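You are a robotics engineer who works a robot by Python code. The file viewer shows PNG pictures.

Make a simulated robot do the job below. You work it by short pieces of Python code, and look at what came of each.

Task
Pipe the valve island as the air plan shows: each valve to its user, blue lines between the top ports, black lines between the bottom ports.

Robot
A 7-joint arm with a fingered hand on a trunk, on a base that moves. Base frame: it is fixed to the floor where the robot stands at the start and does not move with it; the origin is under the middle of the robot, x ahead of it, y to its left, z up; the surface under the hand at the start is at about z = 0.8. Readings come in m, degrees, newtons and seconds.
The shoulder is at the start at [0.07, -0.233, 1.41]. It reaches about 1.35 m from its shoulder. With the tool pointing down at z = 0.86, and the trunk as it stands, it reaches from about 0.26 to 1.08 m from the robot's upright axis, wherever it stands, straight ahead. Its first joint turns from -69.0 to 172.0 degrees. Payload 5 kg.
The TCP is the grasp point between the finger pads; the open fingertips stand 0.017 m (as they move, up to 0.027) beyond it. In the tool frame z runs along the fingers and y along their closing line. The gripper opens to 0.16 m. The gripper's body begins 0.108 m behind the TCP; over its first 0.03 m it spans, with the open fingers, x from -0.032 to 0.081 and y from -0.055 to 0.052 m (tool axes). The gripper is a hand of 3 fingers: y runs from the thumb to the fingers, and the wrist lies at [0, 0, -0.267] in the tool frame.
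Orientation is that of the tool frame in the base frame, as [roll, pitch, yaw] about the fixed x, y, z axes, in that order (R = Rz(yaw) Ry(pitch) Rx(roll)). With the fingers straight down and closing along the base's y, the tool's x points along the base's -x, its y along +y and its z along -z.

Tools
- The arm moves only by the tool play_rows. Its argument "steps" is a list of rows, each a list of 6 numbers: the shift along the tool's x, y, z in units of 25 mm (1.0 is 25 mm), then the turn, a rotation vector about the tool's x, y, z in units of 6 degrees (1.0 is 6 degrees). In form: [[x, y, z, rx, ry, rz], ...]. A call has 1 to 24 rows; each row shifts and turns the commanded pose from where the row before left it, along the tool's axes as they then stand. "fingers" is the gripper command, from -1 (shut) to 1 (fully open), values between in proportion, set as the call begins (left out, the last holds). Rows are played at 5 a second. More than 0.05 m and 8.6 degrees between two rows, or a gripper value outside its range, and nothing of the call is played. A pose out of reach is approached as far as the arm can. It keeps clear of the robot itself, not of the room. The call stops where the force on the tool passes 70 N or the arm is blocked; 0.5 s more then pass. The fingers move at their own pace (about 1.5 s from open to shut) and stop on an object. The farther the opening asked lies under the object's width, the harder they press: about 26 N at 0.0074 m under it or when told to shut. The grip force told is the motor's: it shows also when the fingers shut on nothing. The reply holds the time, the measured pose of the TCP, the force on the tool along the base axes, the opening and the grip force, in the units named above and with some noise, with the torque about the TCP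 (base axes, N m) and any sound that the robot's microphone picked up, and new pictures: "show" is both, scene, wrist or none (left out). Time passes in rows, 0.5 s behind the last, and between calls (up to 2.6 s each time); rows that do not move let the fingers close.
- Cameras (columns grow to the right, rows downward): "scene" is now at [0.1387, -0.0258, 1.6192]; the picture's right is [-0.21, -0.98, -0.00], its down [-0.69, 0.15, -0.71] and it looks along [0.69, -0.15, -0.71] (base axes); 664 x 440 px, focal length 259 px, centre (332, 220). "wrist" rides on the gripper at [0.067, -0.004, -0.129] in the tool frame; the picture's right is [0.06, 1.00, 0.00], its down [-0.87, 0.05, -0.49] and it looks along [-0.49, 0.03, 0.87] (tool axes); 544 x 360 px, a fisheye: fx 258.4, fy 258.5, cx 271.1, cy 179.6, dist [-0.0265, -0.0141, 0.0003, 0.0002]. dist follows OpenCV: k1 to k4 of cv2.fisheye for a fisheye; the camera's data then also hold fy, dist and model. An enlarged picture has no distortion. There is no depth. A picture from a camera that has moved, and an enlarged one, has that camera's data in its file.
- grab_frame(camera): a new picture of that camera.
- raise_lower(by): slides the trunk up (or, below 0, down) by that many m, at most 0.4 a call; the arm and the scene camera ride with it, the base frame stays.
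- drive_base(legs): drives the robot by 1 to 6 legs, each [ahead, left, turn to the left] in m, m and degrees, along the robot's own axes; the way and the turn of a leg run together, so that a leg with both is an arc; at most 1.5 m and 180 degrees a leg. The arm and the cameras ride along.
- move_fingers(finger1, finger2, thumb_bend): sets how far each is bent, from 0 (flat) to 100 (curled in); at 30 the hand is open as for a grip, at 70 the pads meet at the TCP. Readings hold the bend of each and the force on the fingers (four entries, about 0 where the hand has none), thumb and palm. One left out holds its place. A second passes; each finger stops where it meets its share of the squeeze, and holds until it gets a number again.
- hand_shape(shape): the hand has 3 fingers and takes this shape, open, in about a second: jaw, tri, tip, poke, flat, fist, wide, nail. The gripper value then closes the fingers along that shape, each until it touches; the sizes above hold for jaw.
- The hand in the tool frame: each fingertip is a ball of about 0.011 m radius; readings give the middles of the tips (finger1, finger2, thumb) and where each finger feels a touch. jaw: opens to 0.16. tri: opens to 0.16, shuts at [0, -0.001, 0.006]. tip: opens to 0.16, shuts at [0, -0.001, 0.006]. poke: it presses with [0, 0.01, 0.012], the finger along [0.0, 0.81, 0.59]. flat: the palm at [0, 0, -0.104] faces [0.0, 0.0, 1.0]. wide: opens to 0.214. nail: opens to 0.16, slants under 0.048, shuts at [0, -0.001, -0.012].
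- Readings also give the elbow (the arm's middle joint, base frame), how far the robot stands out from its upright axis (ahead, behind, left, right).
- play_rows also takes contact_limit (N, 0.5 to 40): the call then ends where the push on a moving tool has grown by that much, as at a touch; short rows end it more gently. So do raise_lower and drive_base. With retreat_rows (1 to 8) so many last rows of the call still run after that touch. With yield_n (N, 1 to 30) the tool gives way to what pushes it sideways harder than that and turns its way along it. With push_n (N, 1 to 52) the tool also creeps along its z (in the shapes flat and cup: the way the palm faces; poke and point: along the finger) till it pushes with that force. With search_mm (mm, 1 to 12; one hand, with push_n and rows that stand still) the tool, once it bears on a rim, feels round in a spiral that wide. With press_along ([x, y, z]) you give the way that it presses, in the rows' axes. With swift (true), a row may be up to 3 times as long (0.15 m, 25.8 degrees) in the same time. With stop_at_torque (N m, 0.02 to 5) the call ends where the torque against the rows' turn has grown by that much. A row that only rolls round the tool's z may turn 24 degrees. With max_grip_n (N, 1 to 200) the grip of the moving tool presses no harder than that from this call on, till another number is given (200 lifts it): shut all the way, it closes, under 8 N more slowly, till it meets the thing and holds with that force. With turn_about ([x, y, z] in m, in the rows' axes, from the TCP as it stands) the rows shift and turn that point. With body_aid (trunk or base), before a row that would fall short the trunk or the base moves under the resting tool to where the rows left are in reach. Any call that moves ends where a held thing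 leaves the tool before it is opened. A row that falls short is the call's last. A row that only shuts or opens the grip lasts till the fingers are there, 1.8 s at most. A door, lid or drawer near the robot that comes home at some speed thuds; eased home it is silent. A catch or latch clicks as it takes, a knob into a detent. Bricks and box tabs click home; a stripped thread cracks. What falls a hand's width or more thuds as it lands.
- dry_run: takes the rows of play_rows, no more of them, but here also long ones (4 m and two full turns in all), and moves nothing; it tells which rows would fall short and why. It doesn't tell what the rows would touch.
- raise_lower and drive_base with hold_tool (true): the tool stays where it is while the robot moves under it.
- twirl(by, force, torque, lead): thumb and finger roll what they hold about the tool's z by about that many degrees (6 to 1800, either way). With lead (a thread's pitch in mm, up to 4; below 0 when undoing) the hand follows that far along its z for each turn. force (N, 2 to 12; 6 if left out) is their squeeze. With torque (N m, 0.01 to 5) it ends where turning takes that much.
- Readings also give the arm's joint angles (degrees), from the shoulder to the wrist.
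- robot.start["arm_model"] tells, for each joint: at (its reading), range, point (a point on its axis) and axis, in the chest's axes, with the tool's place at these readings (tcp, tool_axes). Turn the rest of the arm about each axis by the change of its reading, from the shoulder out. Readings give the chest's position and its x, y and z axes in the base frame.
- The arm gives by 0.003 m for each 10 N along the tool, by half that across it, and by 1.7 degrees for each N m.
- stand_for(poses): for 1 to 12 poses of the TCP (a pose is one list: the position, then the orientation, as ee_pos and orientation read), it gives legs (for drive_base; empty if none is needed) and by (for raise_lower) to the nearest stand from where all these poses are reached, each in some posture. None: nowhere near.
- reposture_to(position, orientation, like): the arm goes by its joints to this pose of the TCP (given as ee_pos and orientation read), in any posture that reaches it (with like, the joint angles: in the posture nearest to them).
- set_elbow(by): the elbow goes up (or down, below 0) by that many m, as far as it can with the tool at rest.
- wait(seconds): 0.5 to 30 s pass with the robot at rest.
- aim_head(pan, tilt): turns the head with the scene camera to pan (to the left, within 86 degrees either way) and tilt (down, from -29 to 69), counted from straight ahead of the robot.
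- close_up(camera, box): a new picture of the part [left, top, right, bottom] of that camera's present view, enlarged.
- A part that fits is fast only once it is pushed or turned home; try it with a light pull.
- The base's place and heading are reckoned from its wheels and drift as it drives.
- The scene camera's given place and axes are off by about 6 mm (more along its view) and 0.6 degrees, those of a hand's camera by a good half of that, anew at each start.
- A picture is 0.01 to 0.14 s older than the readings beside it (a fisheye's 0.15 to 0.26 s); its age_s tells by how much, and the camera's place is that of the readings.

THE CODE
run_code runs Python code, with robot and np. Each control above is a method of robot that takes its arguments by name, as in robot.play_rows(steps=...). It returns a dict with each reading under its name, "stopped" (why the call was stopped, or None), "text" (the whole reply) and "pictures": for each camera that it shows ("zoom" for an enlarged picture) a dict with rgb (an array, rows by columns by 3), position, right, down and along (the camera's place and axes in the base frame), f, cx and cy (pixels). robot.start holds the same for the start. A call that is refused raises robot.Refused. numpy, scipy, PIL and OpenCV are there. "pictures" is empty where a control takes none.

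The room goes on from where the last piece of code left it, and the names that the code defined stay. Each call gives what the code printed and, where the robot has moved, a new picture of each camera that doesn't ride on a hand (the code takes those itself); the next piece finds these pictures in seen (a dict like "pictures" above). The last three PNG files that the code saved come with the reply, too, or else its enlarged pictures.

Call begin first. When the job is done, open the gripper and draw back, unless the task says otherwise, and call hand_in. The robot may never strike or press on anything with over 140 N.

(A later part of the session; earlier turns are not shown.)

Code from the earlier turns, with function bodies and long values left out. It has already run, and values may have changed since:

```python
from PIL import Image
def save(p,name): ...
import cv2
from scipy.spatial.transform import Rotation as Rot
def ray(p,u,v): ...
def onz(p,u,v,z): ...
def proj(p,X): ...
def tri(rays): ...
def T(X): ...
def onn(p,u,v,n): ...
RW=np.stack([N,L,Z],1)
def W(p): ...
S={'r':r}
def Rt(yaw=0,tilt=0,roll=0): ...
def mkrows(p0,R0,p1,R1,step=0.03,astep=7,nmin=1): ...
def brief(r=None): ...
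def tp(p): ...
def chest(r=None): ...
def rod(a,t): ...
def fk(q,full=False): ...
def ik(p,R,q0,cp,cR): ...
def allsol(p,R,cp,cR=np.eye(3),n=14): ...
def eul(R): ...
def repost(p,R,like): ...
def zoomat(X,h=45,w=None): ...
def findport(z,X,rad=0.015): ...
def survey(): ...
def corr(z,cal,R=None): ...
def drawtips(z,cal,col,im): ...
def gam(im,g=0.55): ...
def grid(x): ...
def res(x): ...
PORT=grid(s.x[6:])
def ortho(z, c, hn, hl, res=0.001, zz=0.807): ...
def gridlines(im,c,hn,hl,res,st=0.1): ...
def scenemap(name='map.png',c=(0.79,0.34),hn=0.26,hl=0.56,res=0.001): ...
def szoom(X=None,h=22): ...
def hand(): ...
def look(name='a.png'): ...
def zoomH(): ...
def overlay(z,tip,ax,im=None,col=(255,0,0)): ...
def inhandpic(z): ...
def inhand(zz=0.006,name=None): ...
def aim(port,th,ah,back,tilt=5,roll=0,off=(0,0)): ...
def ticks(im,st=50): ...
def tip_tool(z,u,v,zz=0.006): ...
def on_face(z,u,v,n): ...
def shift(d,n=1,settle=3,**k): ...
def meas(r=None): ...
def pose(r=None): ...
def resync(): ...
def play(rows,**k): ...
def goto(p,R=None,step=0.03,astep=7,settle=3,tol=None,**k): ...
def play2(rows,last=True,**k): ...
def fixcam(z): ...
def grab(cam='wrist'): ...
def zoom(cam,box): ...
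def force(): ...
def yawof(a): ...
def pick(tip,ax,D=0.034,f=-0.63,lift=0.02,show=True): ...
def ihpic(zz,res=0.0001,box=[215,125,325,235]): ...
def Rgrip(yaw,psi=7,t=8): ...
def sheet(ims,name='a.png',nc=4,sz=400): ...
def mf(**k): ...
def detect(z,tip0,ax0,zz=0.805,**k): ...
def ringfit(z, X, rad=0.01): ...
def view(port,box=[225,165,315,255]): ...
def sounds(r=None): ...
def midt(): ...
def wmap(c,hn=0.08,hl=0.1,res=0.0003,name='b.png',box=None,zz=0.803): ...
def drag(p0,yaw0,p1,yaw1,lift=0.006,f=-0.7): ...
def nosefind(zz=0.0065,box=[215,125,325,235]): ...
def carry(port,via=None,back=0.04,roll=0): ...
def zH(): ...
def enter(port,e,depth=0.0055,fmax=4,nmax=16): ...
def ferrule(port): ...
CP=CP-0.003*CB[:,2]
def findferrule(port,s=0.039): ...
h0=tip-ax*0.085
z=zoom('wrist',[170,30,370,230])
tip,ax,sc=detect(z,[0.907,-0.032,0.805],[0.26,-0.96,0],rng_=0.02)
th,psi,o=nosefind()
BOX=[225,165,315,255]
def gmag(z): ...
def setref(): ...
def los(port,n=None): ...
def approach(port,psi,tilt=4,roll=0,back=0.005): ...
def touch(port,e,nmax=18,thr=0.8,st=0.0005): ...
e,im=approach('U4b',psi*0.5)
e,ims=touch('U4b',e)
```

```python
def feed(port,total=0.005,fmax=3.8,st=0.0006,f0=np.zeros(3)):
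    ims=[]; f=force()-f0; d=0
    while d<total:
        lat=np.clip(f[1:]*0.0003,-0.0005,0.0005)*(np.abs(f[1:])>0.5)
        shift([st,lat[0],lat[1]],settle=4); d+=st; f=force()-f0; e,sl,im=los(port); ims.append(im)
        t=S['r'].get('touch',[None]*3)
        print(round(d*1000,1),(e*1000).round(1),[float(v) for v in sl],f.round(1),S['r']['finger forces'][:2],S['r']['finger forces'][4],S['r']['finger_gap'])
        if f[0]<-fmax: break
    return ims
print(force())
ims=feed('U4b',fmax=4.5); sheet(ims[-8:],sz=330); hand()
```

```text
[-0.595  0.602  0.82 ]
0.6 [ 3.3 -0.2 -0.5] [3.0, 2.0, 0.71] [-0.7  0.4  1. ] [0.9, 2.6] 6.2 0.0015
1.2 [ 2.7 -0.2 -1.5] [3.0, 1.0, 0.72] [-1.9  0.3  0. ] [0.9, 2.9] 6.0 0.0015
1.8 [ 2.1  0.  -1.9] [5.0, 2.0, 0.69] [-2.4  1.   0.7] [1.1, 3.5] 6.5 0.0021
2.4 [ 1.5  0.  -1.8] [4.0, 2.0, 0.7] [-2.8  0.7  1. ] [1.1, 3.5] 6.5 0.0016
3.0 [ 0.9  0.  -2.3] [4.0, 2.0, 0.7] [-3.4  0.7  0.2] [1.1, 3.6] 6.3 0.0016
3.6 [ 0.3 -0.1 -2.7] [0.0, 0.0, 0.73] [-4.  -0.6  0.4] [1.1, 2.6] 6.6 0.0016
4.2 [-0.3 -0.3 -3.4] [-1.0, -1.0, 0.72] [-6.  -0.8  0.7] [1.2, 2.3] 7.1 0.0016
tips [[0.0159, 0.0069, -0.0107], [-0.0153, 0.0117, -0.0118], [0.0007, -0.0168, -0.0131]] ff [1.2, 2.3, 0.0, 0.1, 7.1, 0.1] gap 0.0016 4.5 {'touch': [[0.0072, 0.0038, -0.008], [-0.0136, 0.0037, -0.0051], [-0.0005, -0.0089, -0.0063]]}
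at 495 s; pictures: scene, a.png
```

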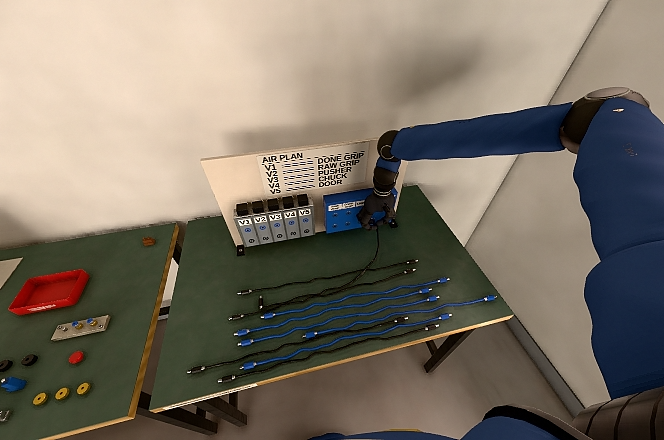

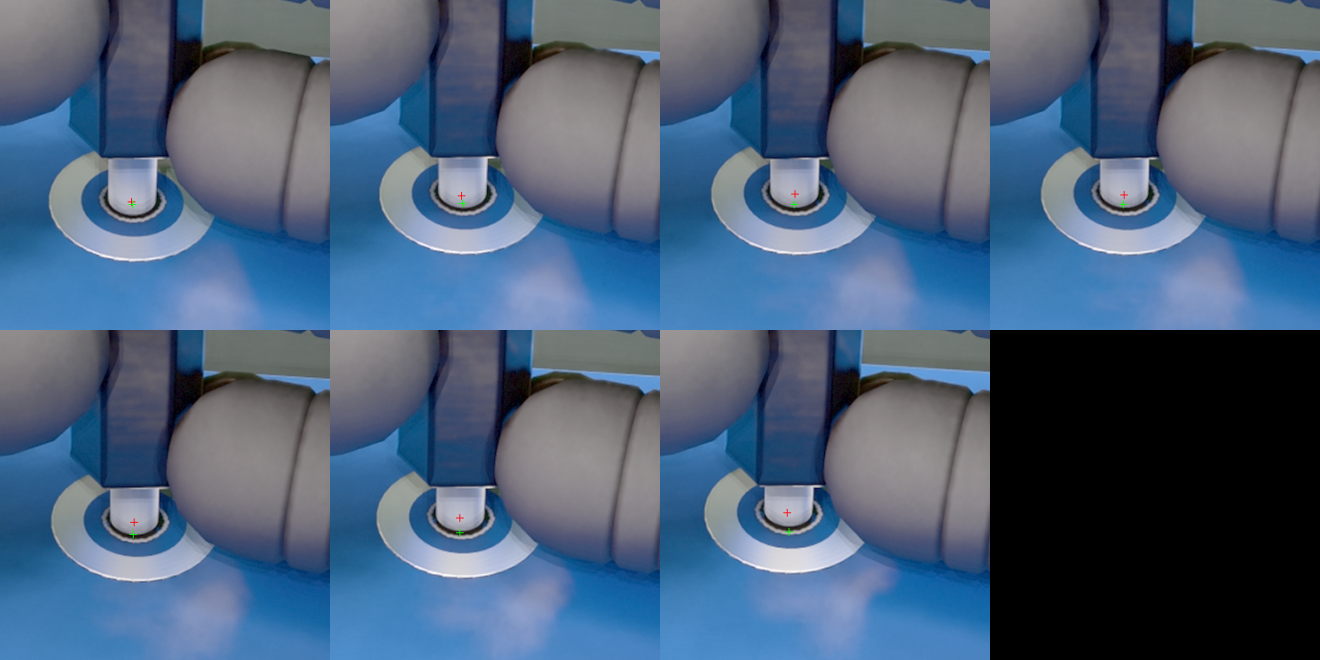

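```python
ims=feed('U4b',total=0.003,fmax=9); hand()
shift([-0.001,0,0]); print(force(),los('U4b')[:2])
play([[0]*6]*6,fingers=-0.66); print(force()); ims.append(los('U4b')[2])
shift([-0.008,0,0],n=4); ims.append(zH()); sheet(ims,sz=330)
```

```text
0.6 [-0.9 -0.3 -5.3] [1.0, -2.0, 0.68] [-4.  -0.6 -0.3] [1.1, 2.5] 6.2 0.0015
1.2 [-1.5 -0.2 -5.1] [1.0, -3.0, 0.68] [-4.  -0.2 -0.2] [1.2, 2.4] 6.1 0.0015
1.8 [-2.1 -0.1 -5.3] [1.0, -3.0, 0.67] [-6.5 -0.1 -0.2] [1.5, 2.7] 6.1 0.0015
2.4 [-2.7 -0.2 -5.3] [2.0, -3.0, 0.67] [-6.4  0.2 -0. ] [1.4, 2.8] 6.2 0.0015
3.0 [-3.3  0.1 -5.5] [2.0, -5.0, 0.66] [-8.8  0.7  0.6] [2.2, 3.0] 6.1 0.0015
3.6 [-3.9 -0.  -5.5] [0.0, -6.0, 0.66] [-10.2  -0.6   0.9] [2.6, 2.4] 7.0 0.0015
tips [[0.0159, 0.0069, -0.0107], [-0.0153, 0.0117, -0.0118], [0.0007, -0.0168, -0.0131]] ff [2.6, 2.4, 0.1, 0.0, 7.0, 0.0] gap 0.0015 5.0 {'touch': [[0.0073, 0.0037, -0.0074], [-0.0151, 0.0038, -0.0054], [0.0014, -0.0094, -0.0062]]}
[-7.5765 -0.3736  0.75  ] (array([-0.0029, -0.0001, -0.0056]), (np.int64(0), np.int64(-5), 0.66))
[-0.2137 -0.0901 -0.1   ]
at 507 s; pictures: scene, a.png
```

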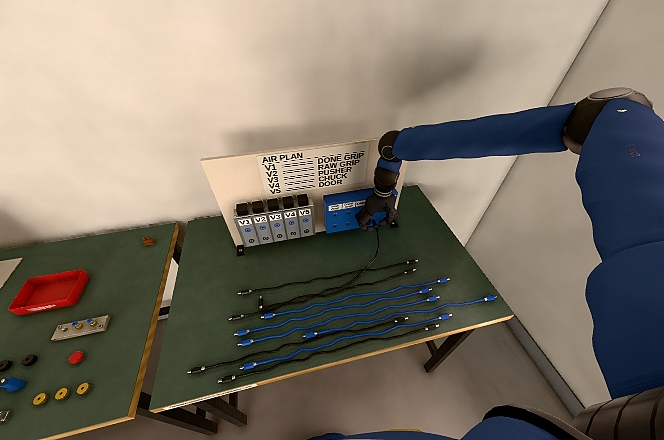

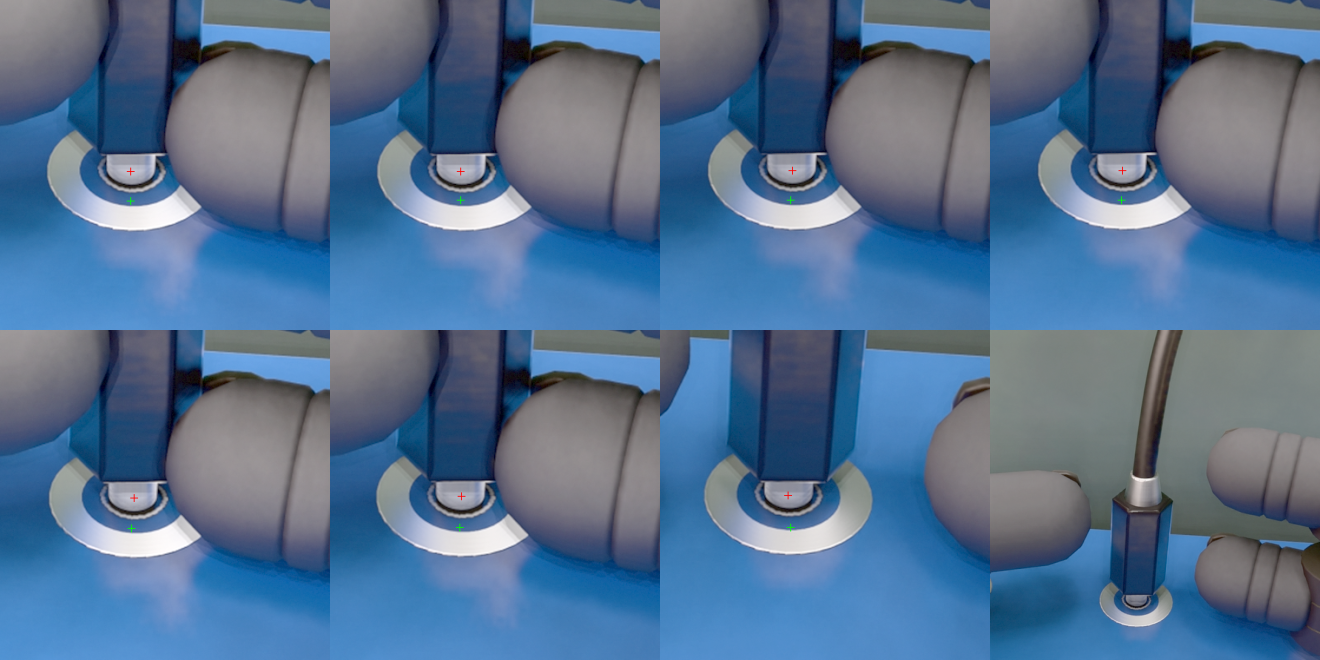

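```python
TINE=np.array([0,0.091,0.006])
def tofork(port,lean=0):
    P=PORT[port]; p,R=pose()
    play([[0]*6]*2,fingers=-0.55); shift([-0.005,0,0.05],n=5,settle=0,contact_limit=5)
    Rf=Rot.from_euler('y',-lean,degrees=True).as_matrix()@Rt(-90)
    pf=P+np.array([-0.052,0,0.03])-Rf@TINE
    goto([pf[0],pf[1],P[2]+0.05],Rt(-15),step=0.015,settle=0)
    goto([pf[0],pf[1],pf[2]+0.02],Rf,fingers=1,max_grip_n=200,settle=1)
    goto(pf,Rf,step=0.008); return Rf
Rf=tofork('U4b'); brief()
w=grab(); P=PORT['U4b']; z=zoomat(P+np.array([-0.03,0,0.01]),60)
im=overlay(z,P+np.array([0.0037,0,0]),np.array([1.,0,0])); Image.fromarray(np.hstack([im,cv2.resize(gam(szoom(P+np.array([-0.04,0,0.02]))['rgb'],0.7)[:,112:552],(544,544))])).save('a.png'); save(w,'b.png')
```

```text
p [0.862  0.1538 0.9099] F [-0.1245 -0.0843 -0.18  ] gap 0.1593 0.0 q [88.7, 52.9, -106.8, 108.9, -73.5, -6.7, 143.8]
at 517 s; pictures: scene, a.png, b.png
```

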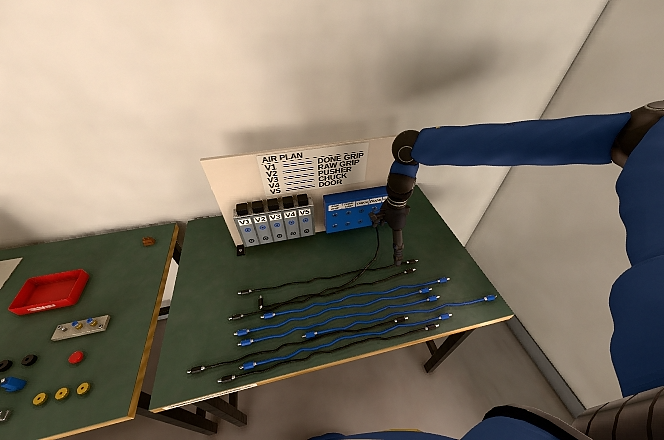

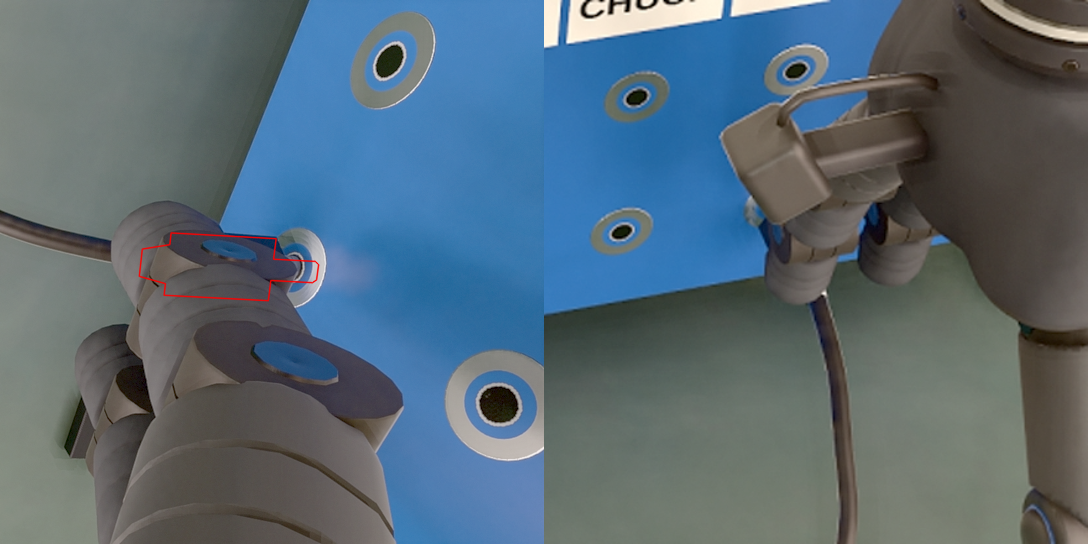

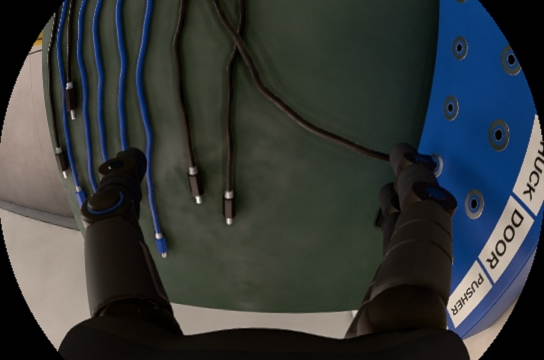

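```python
USED=set()
def pnp(near,apply=True,maxd=0.125):
    w=grab(); rays=[]
    for k,X in PORT.items():
        if k in USED or k==near or np.linalg.norm(X-PORT[near])>maxd or k[0]!=near[0]: continue
        u,v=proj(w,X)[0]
        if not(20<u<524 and 20<v<340): continue
        z=zoomat(X,40,w); b=findport(z,X,rad=0.008)
        if b is not None: o,d=ray(z,*b[1]); rays.append((o-X,d,k))
    if len(rays)<2: print('pnp: too few',len(rays)); return None
    X,e=tri([r[:2] for r in rays]); dp=-X
    print('pnp',(dp*1000).round(1),[r[2] for r in rays],(np.array(e)*1000).round(1))
    if apply: p,R=pose(); S['est']=(p+dp,R)
    return dp
pnp('U4b'); 
def sview(port,h=20): return cv2.resize(gam(szoom(PORT[port]+np.array([-0.03,0,0.008]),h=h)['rgb'],0.7)[:,112:552],(400,400))
goto(P+np.array([-0.052,0,0.014])-Rf@TINE,Rf,step=0.005); pnp('U4b'); ims=[sview('U4b')]
goto(P+np.array([-0.052,0,0.004])-Rf@TINE,Rf,step=0.002,contact_limit=1.5); print(force()); hand(); ims.append(sview('U4b'))
goto(P+np.array([-0.052,0,-0.007])-Rf@TINE,Rf,step=0.002,contact_limit=1.5); print(force()); hand(); ims.append(sview('U4b')); pnp('U4b')
sheet(ims)
```

```text
pnp: too few 0
pnp: too few 0
[0.3403 0.2104 0.06  ]
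tips [[0.0145, 0.0899, 0.0073], [-0.0145, 0.0906, 0.0058], [-0.0002, -0.0925, 0.0055]] ff [0.0, 0.1, 0.0, 0.1, 0.0, 0.0] gap 0.1593 0.0 {}
[-0.121   0.0683 -0.46  ]
tips [[0.0145, 0.0899, 0.0073], [-0.0145, 0.0906, 0.0058], [-0.0002, -0.0925, 0.0055]] ff [0.1, 0.0, 0.1, 0.0, 0.1, 0.0] gap 0.1593 0.0 {}
pnp: too few 0
at 522 s; pictures: scene, a.png
```

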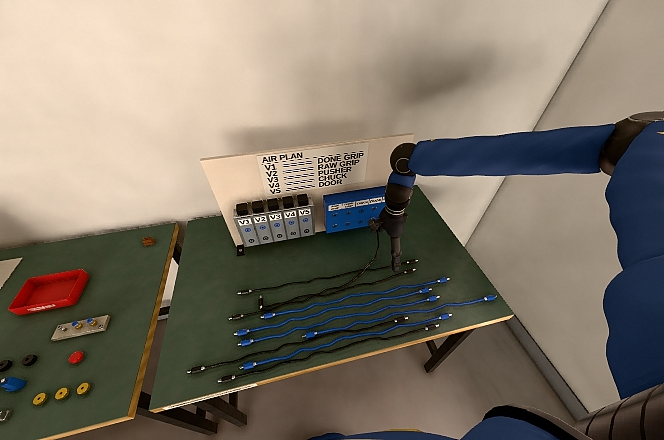

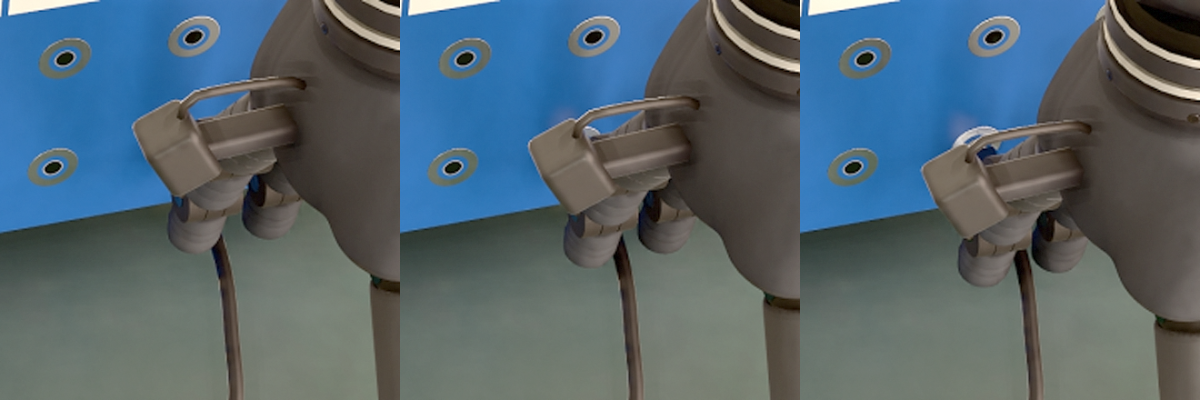

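```python
def zF(): return gam(zoom('wrist',[370,90,490,210])['rgb'])
ims=[zF()]
for i in range(26):
    shift([0.001,0,0],settle=2); f=force(); p,R=pose(); t=S['r']
    print(round((p+R@TINE-P)[0]*1000,1),f.round(1),t['finger forces'][:2],t['fingertips'][0][1],t['fingertips'][1][1],t.get('touch'),sounds())
    if i%5==4: ims.append(zF())
    if f[0]<-22 or sounds(): break
ims.append(zF()); sheet(ims,sz=350)
```

```text
-51.0 [-0.1 -0.1 -0.7] [0.0, 0.0] 0.0899 0.0906 None []
-50.0 [-0.   0.6  0.2] [0.0, 0.0] 0.0899 0.0906 None []
-49.0 [ 0.2 -0.3 -0.1] [0.0, 0.1] 0.0899 0.0906 None []
-48.0 [-0.1 -0.2  0.4] [0.1, 0.0] 0.0899 0.0906 None []
-47.0 [ 0.3 -0.3  0.2] [0.0, 0.0] 0.0899 0.0906 None []
-46.0 [-0.1  0.2  0. ] [0.1, 0.0] 0.0899 0.0906 None []
-45.0 [-0.6 -0.1 -0.2] [0.0, 0.1] 0.0897 0.0906 None []
-44.0 [ 0.2 -0.  -0.2] [0.0, 0.0] 0.0917 0.0906 None []
-43.0 [-0.4  0.2 -0.1] [0.2, 0.1] 0.0917 0.0906 None []
-42.0 [ 0.  -0.2  0.6] [0.0, 0.1] 0.0917 0.0906 None []
-41.0 [-0.3  0.  -0.2] [0.3, 0.0] 0.0895 0.0906 [[0.0092, 0.098, 0.0011], None, None] []
-40.0 [-0.7  0.2  0. ] [0.5, 0.1] 0.0895 0.0906 [[0.0101, 0.0982, 0.0008], None, None] []
-39.0 [-1.3  0.2 -0.1] [1.6, 0.1] 0.0893 0.0906 [[0.0109, 0.0978, 0.0011], None, None] []
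-38.0 [-2.2  0.6  0.2] [2.7, 0.0] 0.0893 0.0906 [[0.0089, 0.0964, 0.0002], None, None] []
-37.0 [-3.6  1.2 -0.6] [3.6, 0.5] 0.0905 0.0907 [[0.0074, 0.0959, -0.0007], [-0.008, 0.0961, -0.0008], None] []
-36.0 [-6.2  1.4 -0.6] [5.7, 1.9] 0.0893 0.0903 [[0.0082, 0.0952, 0.0], [-0.008, 0.0953, -0.0007], None] []
-35.0 [-6.3  1.  -0.4] [3.3, 2.6] 0.0932 0.0886 [[0.0073, 0.0944, -0.0004], [-0.0086, 0.0954, -0.0018], None] []
-34.0 [-5.8  0.4  0.1] [3.2, 4.9] 0.0925 0.0895 [[0.0067, 0.0931, 0.0004], [-0.009, 0.0951, -0.0033], None] []
-33.0 [-6.7  0.4  0.2] [3.3, 6.4] 0.0903 0.0888 [[0.0066, 0.0928, 0.0003], [-0.0094, 0.0953, -0.0029], None] []
-32.0 [-5.5 -0.2 -0.6] [4.8, 1.8] 0.085 0.1 [[0.0093, 0.0927, 0.0008], [-0.0056, 0.0989, -0.0049], None] []
-31.0 [-5.1  1.7 -0.9] [3.6, 2.4] 0.0968 0.086 [[0.0072, 0.0962, -0.0002], [-0.009, 0.0915, -0.0041], None] []
-30.0 [-5.1  0.8 -0.3] [3.8, 6.8] 0.0944 0.086 [[0.007, 0.0937, 0.0006], [-0.0092, 0.0923, -0.0046], None] []
-29.0 [-6.5 -0.5 -0.4] [8.5, 14.2] 0.092 0.0863 [[0.0077, 0.0915, 0.001], [-0.0069, 0.0912, 0.0001], None] []
-28.0 [-2.8 -0.4 -0.4] [0.8, 1.0] 0.0817 0.1076 [[0.008, 0.0886, 0.0025], [-0.0059, 0.1065, -0.004], None] []
-27.0 [-4.5  1.4 -0.9] [11.9, 5.8] 0.0839 0.0904 [[0.0063, 0.0891, 0.003], [-0.0068, 0.0885, 0.0026], None] []
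-26.0 [-3.9  2.5 -0.5] [5.3, 2.5] 0.1031 0.087 [[0.0075, 0.1026, -0.0026], [-0.0067, 0.0862, 0.0002], None] []
at 546 s; pictures: scene, a.png
```

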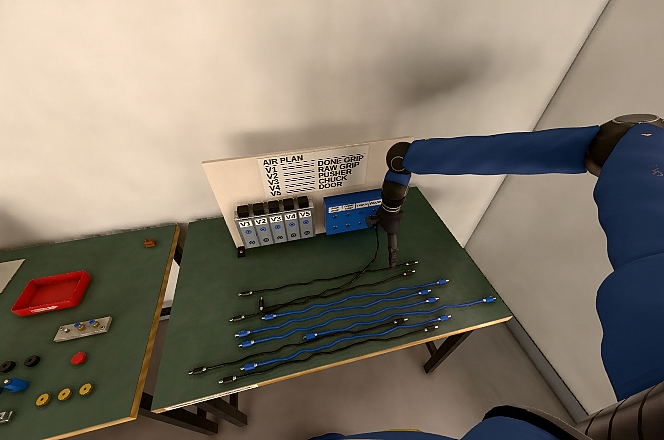

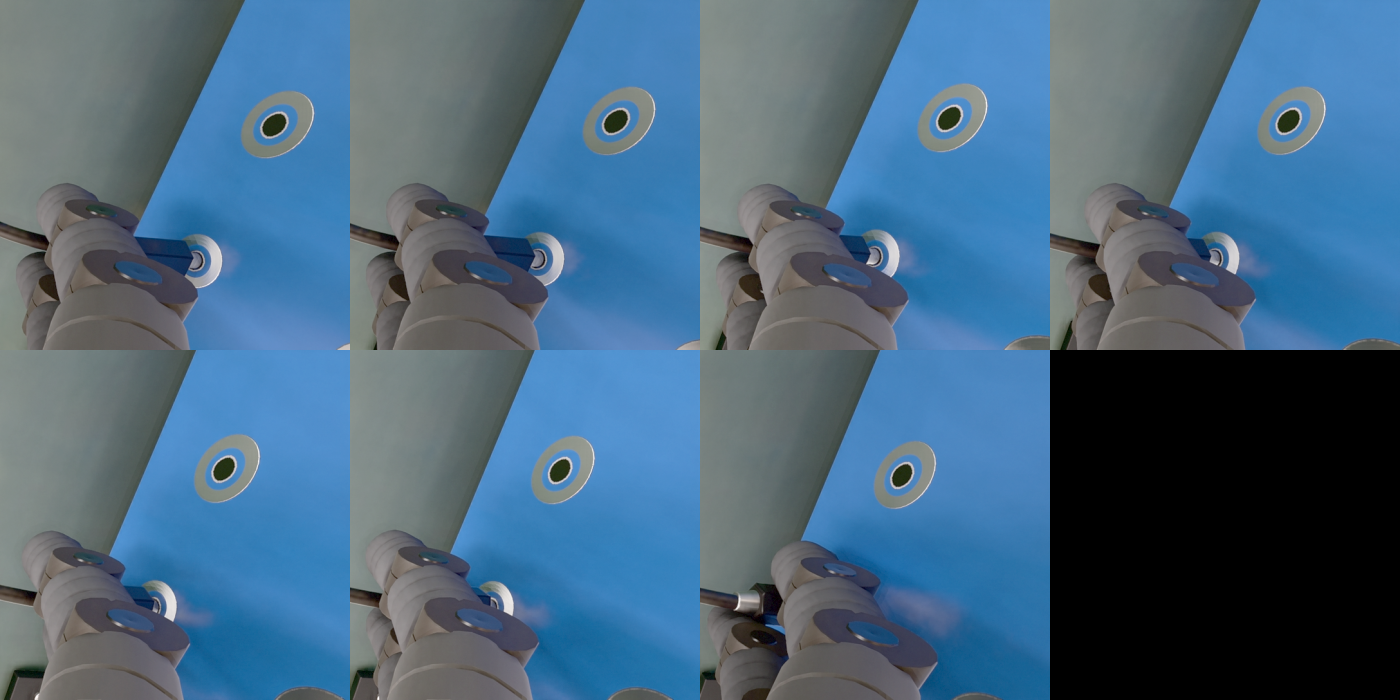

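```python
for i in range(3):
    play([[0]*6]*3); print(force().round(1),end=' '); hand()
z=zoom('wrist',[390,120,470,200]); 
im=overlay(z,P+np.array([0.0037,0,0]),np.array([1.,0,0])); sheet([im,sview('U4b')],sz=544); print(S['r']['text'])
```

```text
[0.8 2.1 0.6] tips [[0.015, 0.092, 0.0053], [-0.0151, 0.0886, 0.0069], [0.0002, -0.0903, 0.0045]] ff [6.0, 4.9, 0.1, 0.0, 0.0, 0.0] gap 0.1585 0.0 {'touch': [[0.0069, 0.0913, -0.0003], [-0.0069, 0.0873, 0.0017], None]}
[0.4 0.6 0.7] tips [[0.0159, 0.0878, 0.007], [-0.0149, 0.0924, 0.007], [0.0002, -0.0903, 0.0045]] ff [5.2, 4.7, 0.0, 0.0, 0.0, 0.1] gap 0.159 0.0 {'touch': [[0.0074, 0.0866, -0.0008], [-0.0064, 0.0911, 0.0014], None]}
[-0.7  0.7  0.2] tips [[0.0154, 0.0891, 0.0072], [-0.0149, 0.0924, 0.007], [0.0002, -0.0903, 0.0045]] ff [5.4, 4.8, 0.1, 0.0, 0.0, 0.0] gap 0.159 0.2 {'touch': [[0.0072, 0.0878, -0.0009], [-0.0066, 0.0895, 0.0009], None]}
t: 549.3
ee_pos: [0.8429, -0.3149, 0.8722]
orientation: [-179.8, 0.0, 59.8]
ft_force: [-0.4, 0.4, -0.6]
mean force: [-0.22, 0.98, 0.17]
ft_torque: [-0.01, 0.04, 0.06]
finger_gap: 0.159
grasp_force: 0.2
shape: nail
bend: [31.0, 29.0, 31.0]
finger forces: [5.4, 4.8, 0.1, 0.0, 0.0, 0.0]
fingertips: [[0.0154, 0.0891, 0.0072], [-0.0149, 0.0924, 0.007], [0.0002, -0.0903, 0.0045]]
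touch: [[0.0072, 0.0878, -0.0009], [-0.0066, 0.0895, 0.0009], -]
joint angles: [84.4, 50.5, -106.2, 102.6, -70.8, -8.1, 139.9]
elbow: [0.463, -0.4395, 1.3824]
joints allow a turn about the tool's z of: [30.0, -320.0]
trunk travel left (down, up): [-0.82, 0.12]
robot x, y, heading: [0.4151, 0.35, -31.4]
stands out: [0.815, 0.28, 0.28, 0.743]
chest position: [0.4178, 0.3384, 1.4313]
chest axes: [[0.852, -0.5235, -0.0043], [0.5235, 0.852, 0.0047], [0.0012, -0.0062, 1.0]]
head pan, tilt: [-12.0, 45.0]
at 549 s; pictures: scene, a.png
```

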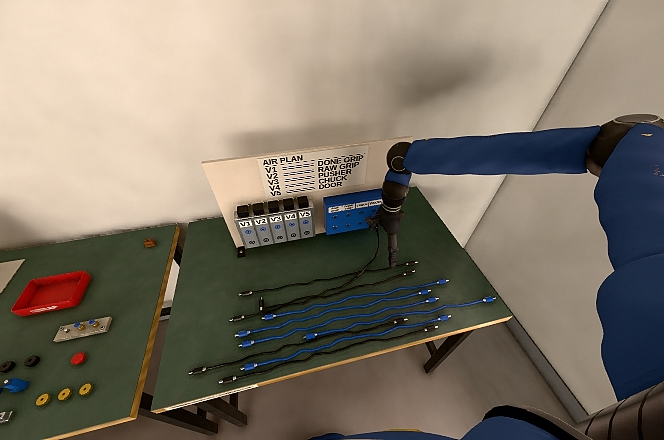

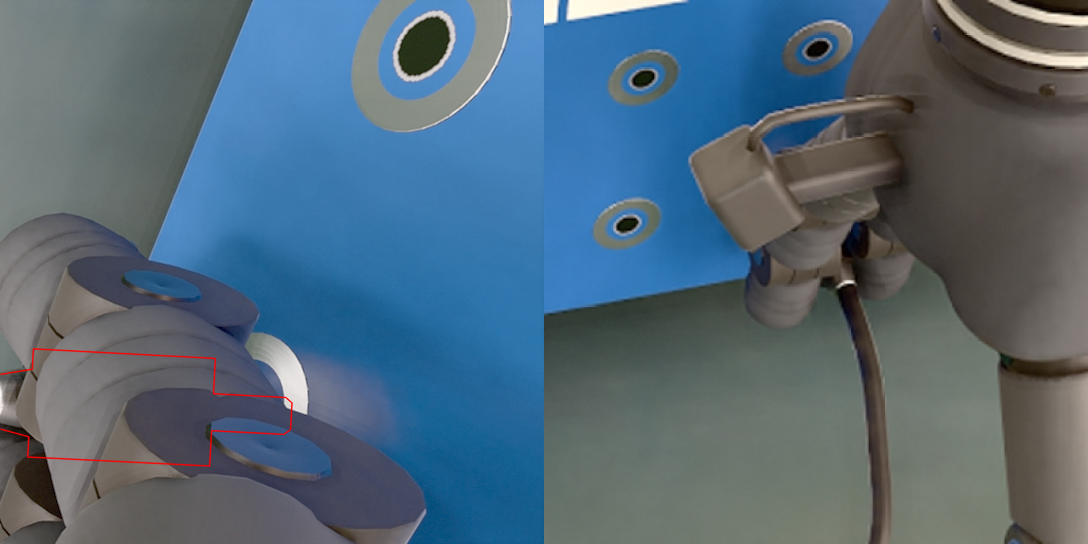

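```python
ims=[]
for i in range(12):
    shift([-0.002,0,0],n=2,settle=2); f=force(); p,R=pose(); t=S['r']
    print(round((p+R@TINE-P)[0]*1000,1),f.round(1),t['finger forces'][:2],t['fingertips'][0][1],t['fingertips'][1][1],sounds())
    if i%3==2: ims.append(zF())
sheet(ims,sz=350)
```

```text
-28.0 [ 0.6  0.1 -0.5] [5.5, 5.3] 0.0905 0.0924 []
-30.0 [ 3.9  0.8 -0.4] [6.1, 5.2] 0.0909 0.0911 []
-32.0 [-0.4  0.7 -0.2] [5.5, 5.7] 0.0904 0.0866 []
-34.0 [-3.1 -0.5 -0.8] [5.4, 6.5] 0.0904 0.0901 []
-36.0 [-0.4  0.  -0.2] [5.4, 5.3] 0.0903 0.0913 []
-38.0 [0.3 0.5 0.1] [5.5, 5.6] 0.0901 0.0915 []
-40.0 [-0.4  0.1 -0.1] [5.5, 5.5] 0.0904 0.0915 []
-42.0 [-0.  -0.1  0. ] [5.7, 5.6] 0.0909 0.0909 []
-44.0 [ 0.  -0.7 -0.1] [5.5, 5.6] 0.0909 0.0898 []
-46.0 [ 0.2  0.3 -0.4] [5.6, 5.6] 0.0902 0.0907 []
-48.0 [ 0.   0.2 -0.2] [5.6, 5.6] 0.0901 0.0908 []
-50.0 [-0.2 -0.1 -0.3] [5.6, 5.7] 0.0898 0.0903 []
at 564 s; pictures: scene, a.png
```

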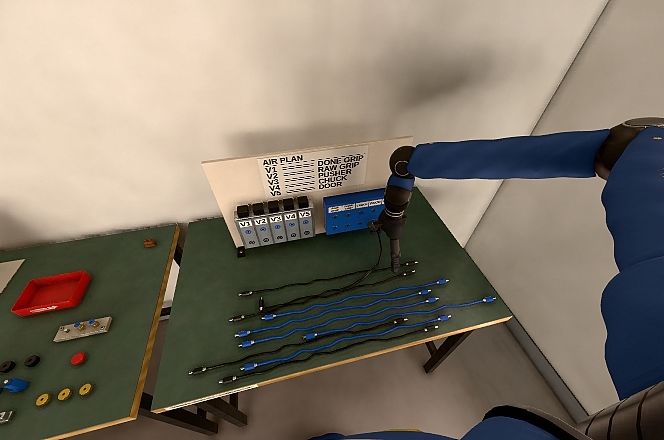

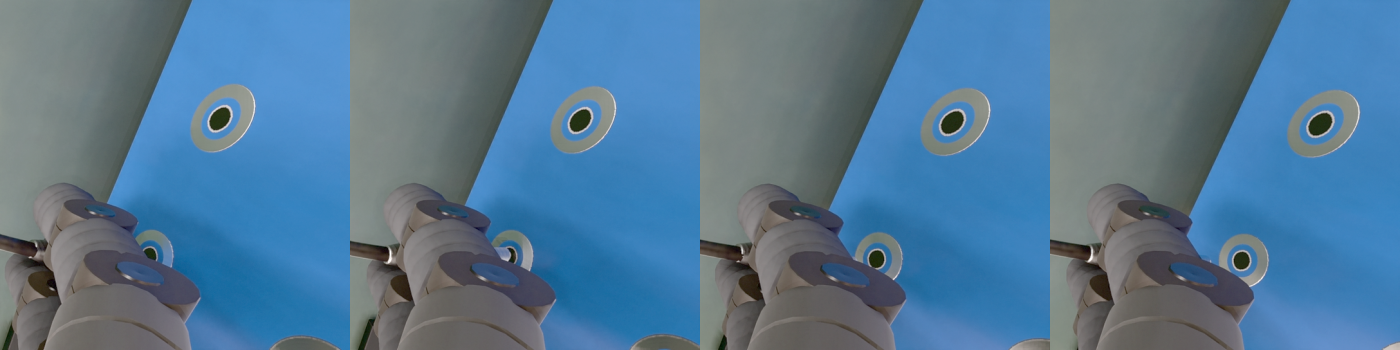

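```python
Rl=Rt(-115)
goto(np.array([0.90,0.10,0.866])-Rl@TINE,Rl,step=0.01,astep=3); hand()
goto(np.array([0.895,0.02,0.84])-Rl@TINE,Rl,step=0.01,astep=3,contact_limit=4); brief()
goto(np.array([0.895,0.02,0.8165])-Rl@TINE,Rl,step=0.004,contact_limit=3); hand()
mf(finger2=45); hand(); ims=[zF()]
shift([0,0,0.05],n=6); hand(); ims.append(zF()); sheet(ims)
play([[0]*6]*6,fingers=-0.5,max_grip_n=5)
goto([0.89,0.02,0.86],Rt(-45),step=0.02)
z=wmap((0.89,0.02),hn=0.06,hl=0.08,box=[160,40,380,260])
```

```text
tips [[0.0151, 0.0905, 0.0062], [-0.0148, 0.0911, 0.0059], [-0.0002, -0.0919, 0.0053]] ff [5.6, 5.5, 0.0, 0.0, 0.1, 0.1] gap 0.1591 0.0 {'touch': [[0.0067, 0.0896, -0.001], [-0.0068, 0.0907, -0.0012], None]}
p [0.8123 0.0582 0.846 ] F [ 0.1825 -0.5304 -0.12  ] gap 0.159 0.2 q [81.8, 62.5, -105.9, 108.3, -69.1, -11.0, 158.0]
tips [[0.0148, 0.0916, 0.0071], [-0.0147, 0.0908, 0.0053], [-0.0002, -0.0919, 0.0053]] ff [6.0, 5.8, 0.1, 0.0, 0.0, 0.0] gap 0.1593 0.0 {'touch': [[0.0074, 0.0891, -0.0009], [-0.0066, 0.0894, -0.0015], None]}
tips [[0.0153, 0.0899, 0.0074], [-0.0147, 0.0887, 0.0054], [-0.0002, -0.0919, 0.0053]] ff [6.0, 5.9, 0.1, 0.0, 0.0, 0.0] gap 0.1673 6.4 {'touch': [[0.0066, 0.088, -0.0018], [-0.0069, 0.0892, -0.0004], None]}
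tips [[0.0155, 0.0896, 0.0058], [-0.0147, 0.0887, 0.0054], [-0.0002, -0.0919, 0.0053]] ff [6.1, 6.0, 0.0, 0.0, 0.1, 0.1] gap 0.1673 6.3 {'touch': [[0.0069, 0.0881, -0.0025], [-0.0067, 0.0888, -0.0008], None]}
at 582 s; pictures: scene, a.png, b.png
```

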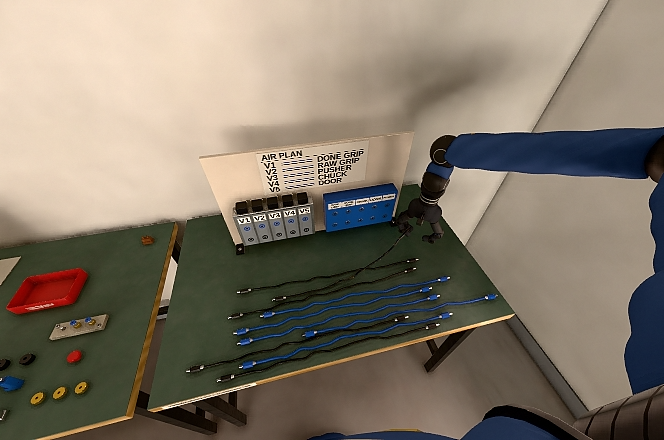

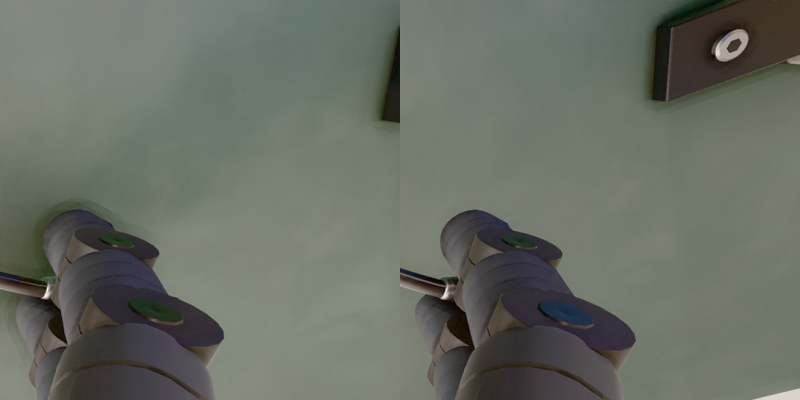

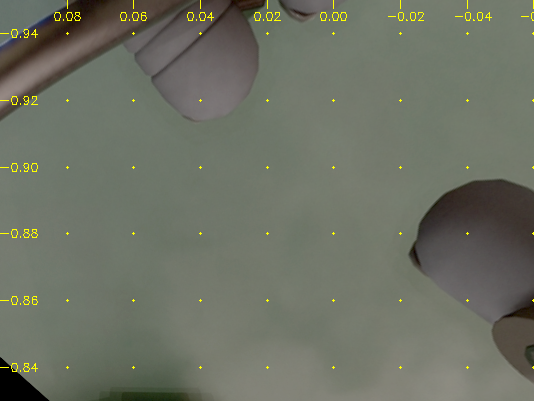

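```python
hand(); brief(); w=grab(); sheet([gam(zoom('wrist',[200,60,440,300])['rgb']),gam(szoom(h=30)['rgb'],0.7)[:,112:552]],sz=544)
```

```text
tips [[0.0154, 0.028, -0.0121], [-0.0142, 0.0281, -0.013], [0.0, -0.0354, -0.0099]] ff [6.4, 6.3, 0.0, 0.1, 0.0, 0.0] gap 0.0431 5.0 {'touch': [[0.0061, 0.0353, -0.0156], [-0.007, 0.0357, -0.0148], None]}
p [0.8898 0.0201 0.8605] F [ 0.1231 -0.0323 -0.24  ] gap 0.0431 5.0 q [87.0, 59.0, -109.2, 97.7, -68.6, -4.6, 81.9]
at 582 s; pictures: a.png
```

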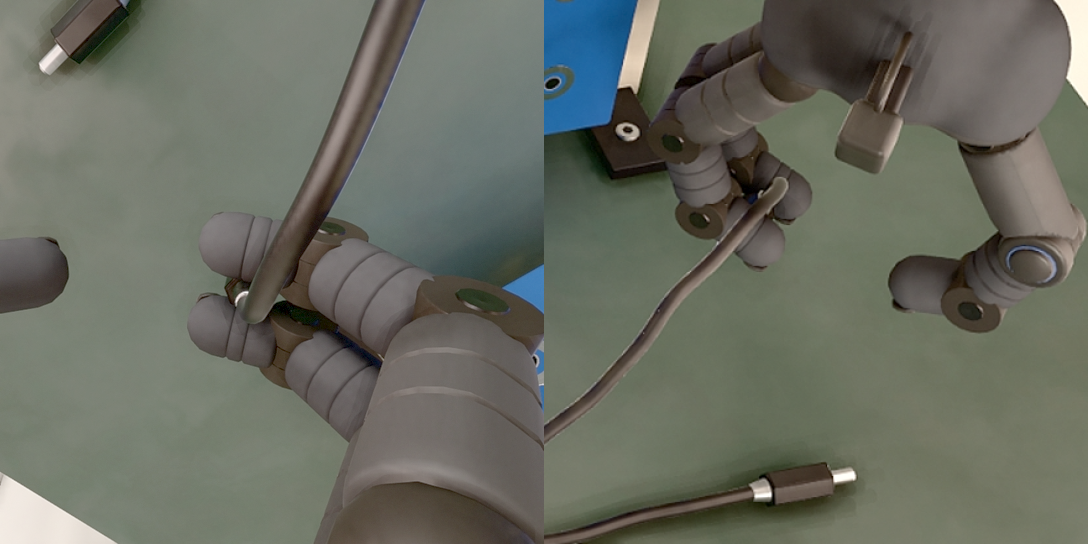

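```python
goto([0.875,-0.02,0.84],Rt(-60),step=0.01,astep=3)
shift([0,0,-0.035],n=14,contact_limit=1.5); brief(); hand()
mf(finger1=35); hand(); mf(finger2=45); hand()
shift([0,0,0.05],n=8); hand()
play([[0]*6]*6,fingers=-0.3); hand()
z=wmap((0.88,0.02),hn=0.08,hl=0.1,box=[150,20,410,280])
```

```text
STOPPED stopped in row 10: the force on the tool changed by as much as was asked; the commanded po
p [ 0.8752 -0.0189  0.8214] F [ 0.1155 -0.3958 -0.2   ] gap 0.0429 4.9 q [83.4, 61.4, -108.6, 95.3, -66.0, -5.8, 92.1]
tips [[0.0154, 0.028, -0.0121], [-0.0142, 0.0281, -0.013], [0.0, -0.0354, -0.0099]] ff [5.4, 5.5, 0.0, 0.0, 0.0, 0.0] gap 0.0429 4.9 {'touch': [[0.0072, 0.0311, -0.0149], [-0.007, 0.0339, -0.0138], None]}
tips [[0.0148, 0.0329, -0.0106], [-0.0153, 0.0304, -0.0118], [0.0, -0.0354, -0.0099]] ff [6.4, 6.5, 0.1, 0.1, 0.0, 0.1] gap 0.055 6.8 {'touch': [[0.0087, 0.0346, -0.0125], [-0.0064, 0.0403, -0.0144], None]}
tips [[0.0154, 0.042, -0.0075], [-0.0151, 0.0395, -0.0107], [0.0, -0.0354, -0.0099]] ff [6.9, 6.8, 0.1, 0.1, 0.0, 0.1] gap 0.0641 7.2 {'touch': [[0.0083, 0.0475, -0.0112], [-0.007, 0.0473, -0.0119], None]}
tips [[0.0147, 0.044, -0.0079], [-0.015, 0.0405, -0.0112], [0.0, -0.0354, -0.0099]] ff [7.2, 6.9, 0.0, 0.0, 0.0, 0.0] gap 0.0654 7.2 {'touch': [[0.0083, 0.049, -0.0118], [-0.007, 0.0485, -0.0126], None]}
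tips [[0.0146, 0.047, -0.0033], [-0.0152, 0.0429, -0.0069], [0.0008, -0.0372, -0.0058]] ff [7.4, 7.3, 0.0, 0.0, 0.0, 0.0] gap 0.0572 0.2 {'touch': [[0.0079, 0.0516, -0.0089], [-0.0072, 0.0521, -0.0083], None]}
at 593 s; pictures: scene, b.png
```

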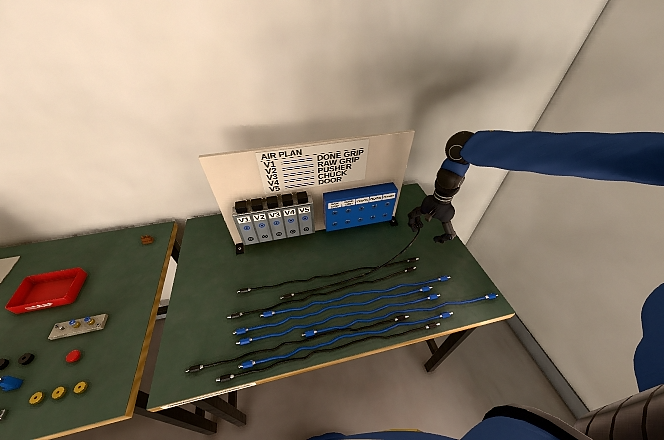

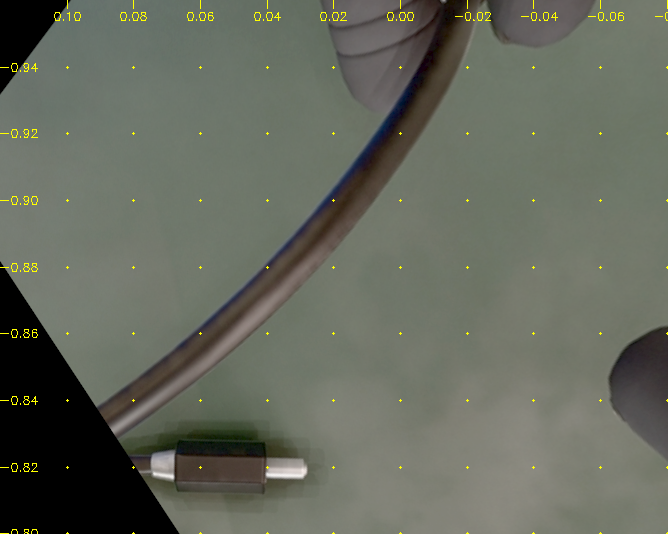

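```python
Rl=Rt(-110)
play([[0]*6]*3,fingers=0.2,max_grip_n=200); hand()
t=np.array(S['r']['fingertips'][:2]).mean(0)
goto(np.array([0.90,0.02,0.85])-Rl@t,Rl,step=0.01,astep=4)
goto(np.array([0.90,0.02,0.818])-Rl@t,Rl,step=0.003,contact_limit=2); brief(); hand()
for i in range(4):
    mf(finger1=25,finger2=65); hand()
    if max(S['r']['finger forces'][:2])<1: break
sheet([gam(zoom('wrist',[200,60,460,320])['rgb']),gam(szoom(h=30)['rgb'],0.7)[:,112:552]],sz=500)
```

```text
tips [[0.0154, 0.0598, 0.0058], [-0.0148, 0.0581, 0.0061], [0.0, -0.0601, 0.0047]] ff [4.1, 4.1, 0.0, 0.1, 0.0, 0.1] gap 0.096 0.0 {'touch': [[0.008, 0.0644, -0.0038], [-0.0066, 0.063, -0.0005], None]}
STOPPED stopped in row 11: the force on the tool changed by as much as was asked; the commanded po
p [0.8444 0.04   0.8314] F [-0.2153 -0.8208  0.    ] gap 0.0979 0.1 q [79.3, 61.3, -102.5, 102.6, -69.7, -9.9, 149.2]
tips [[0.0146, 0.061, 0.0056], [-0.0155, 0.0594, 0.0062], [0.0, -0.0601, 0.0047]] ff [3.5, 3.6, 0.0, 0.1, 0.1, 0.0] gap 0.0979 0.1 {'touch': [[0.0077, 0.0634, 0.0002], [-0.0059, 0.0643, -0.0015], None]}
tips [[0.0153, 0.0858, 0.0065], [-0.0157, 0.0396, 0.0059], [0.0, -0.0601, 0.0047]] ff [0.0, 0.1, 0.0, 0.0, 0.0, 0.1] gap 0.1305 0.0 {}
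at 604 s; pictures: scene, a.png
```

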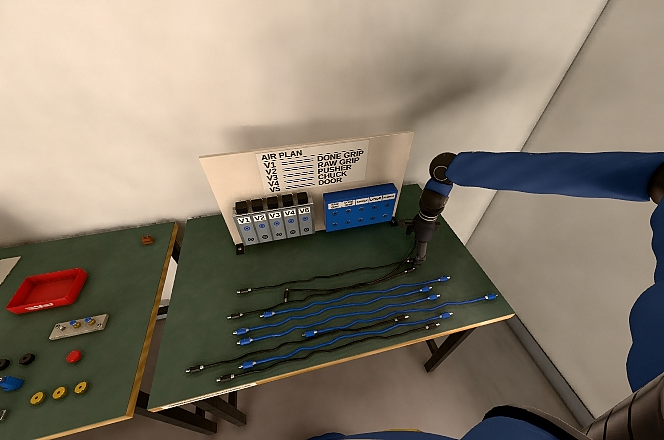

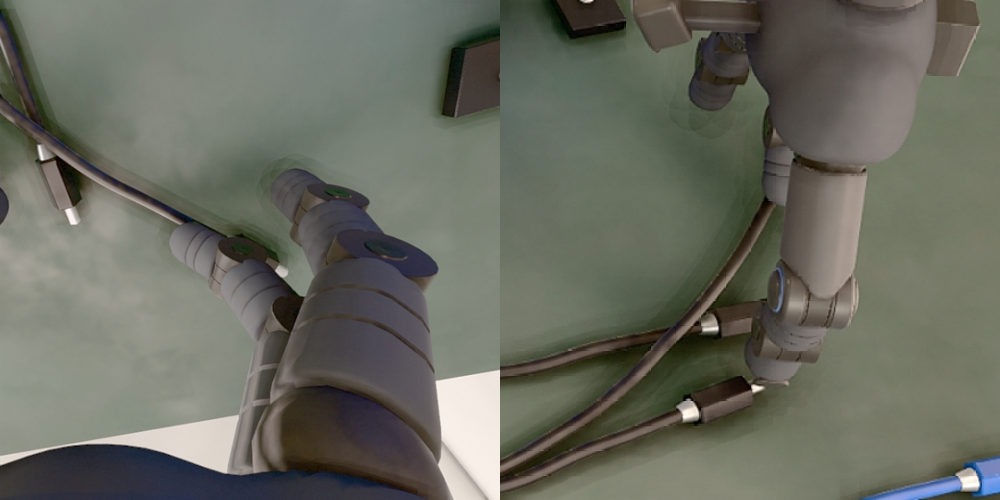

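```python
shift([0,0,0.05],n=5)
S['r']=robot.hand_shape(shape='nail'); play([[0]*6]*6,fingers=-0.4,max_grip_n=20)
goto([0.88,0.02,0.86],Rt(-50),step=0.02)
z=wmap((0.88,0.02),hn=0.08,hl=0.1,box=[150,20,410,280])
def scenemap(name='map.png',c=(0.79,0.34),hn=0.26,hl=0.56,res=0.001):
    s_=grab('scene'); out=None; off=np.array([0.010,-0.008,0]); cc=(c[0]+off[0],c[1]+off[1])
    for l0 in (0.72,0.47,0.22,-0.03):
      for n0 in (0.66,0.92):
        pts=proj(s_,[[n0+a,l0+b,0.807] for a in (-.14,.14) for b in (-.19,.19)])
        x0,y0=np.maximum(pts.min(0),0);x1,y1=np.minimum(pts.max(0),[664,440])
        im=ortho(zoom('scene',[x0,y0,x1,y1]),cc,hn,hl,res)
        m=cv2.erode((im.sum(2)>0).astype(np.uint8),np.ones((5,5)))>0
        if out is None: out=im
        else: out[m]=im[m]
    Image.fromarray(gridlines(gam(out,0.75),c,hn,hl,res)).save(name); return out
scenemap();
```

```text
at 612 s; pictures: scene, b.png, map.png
```

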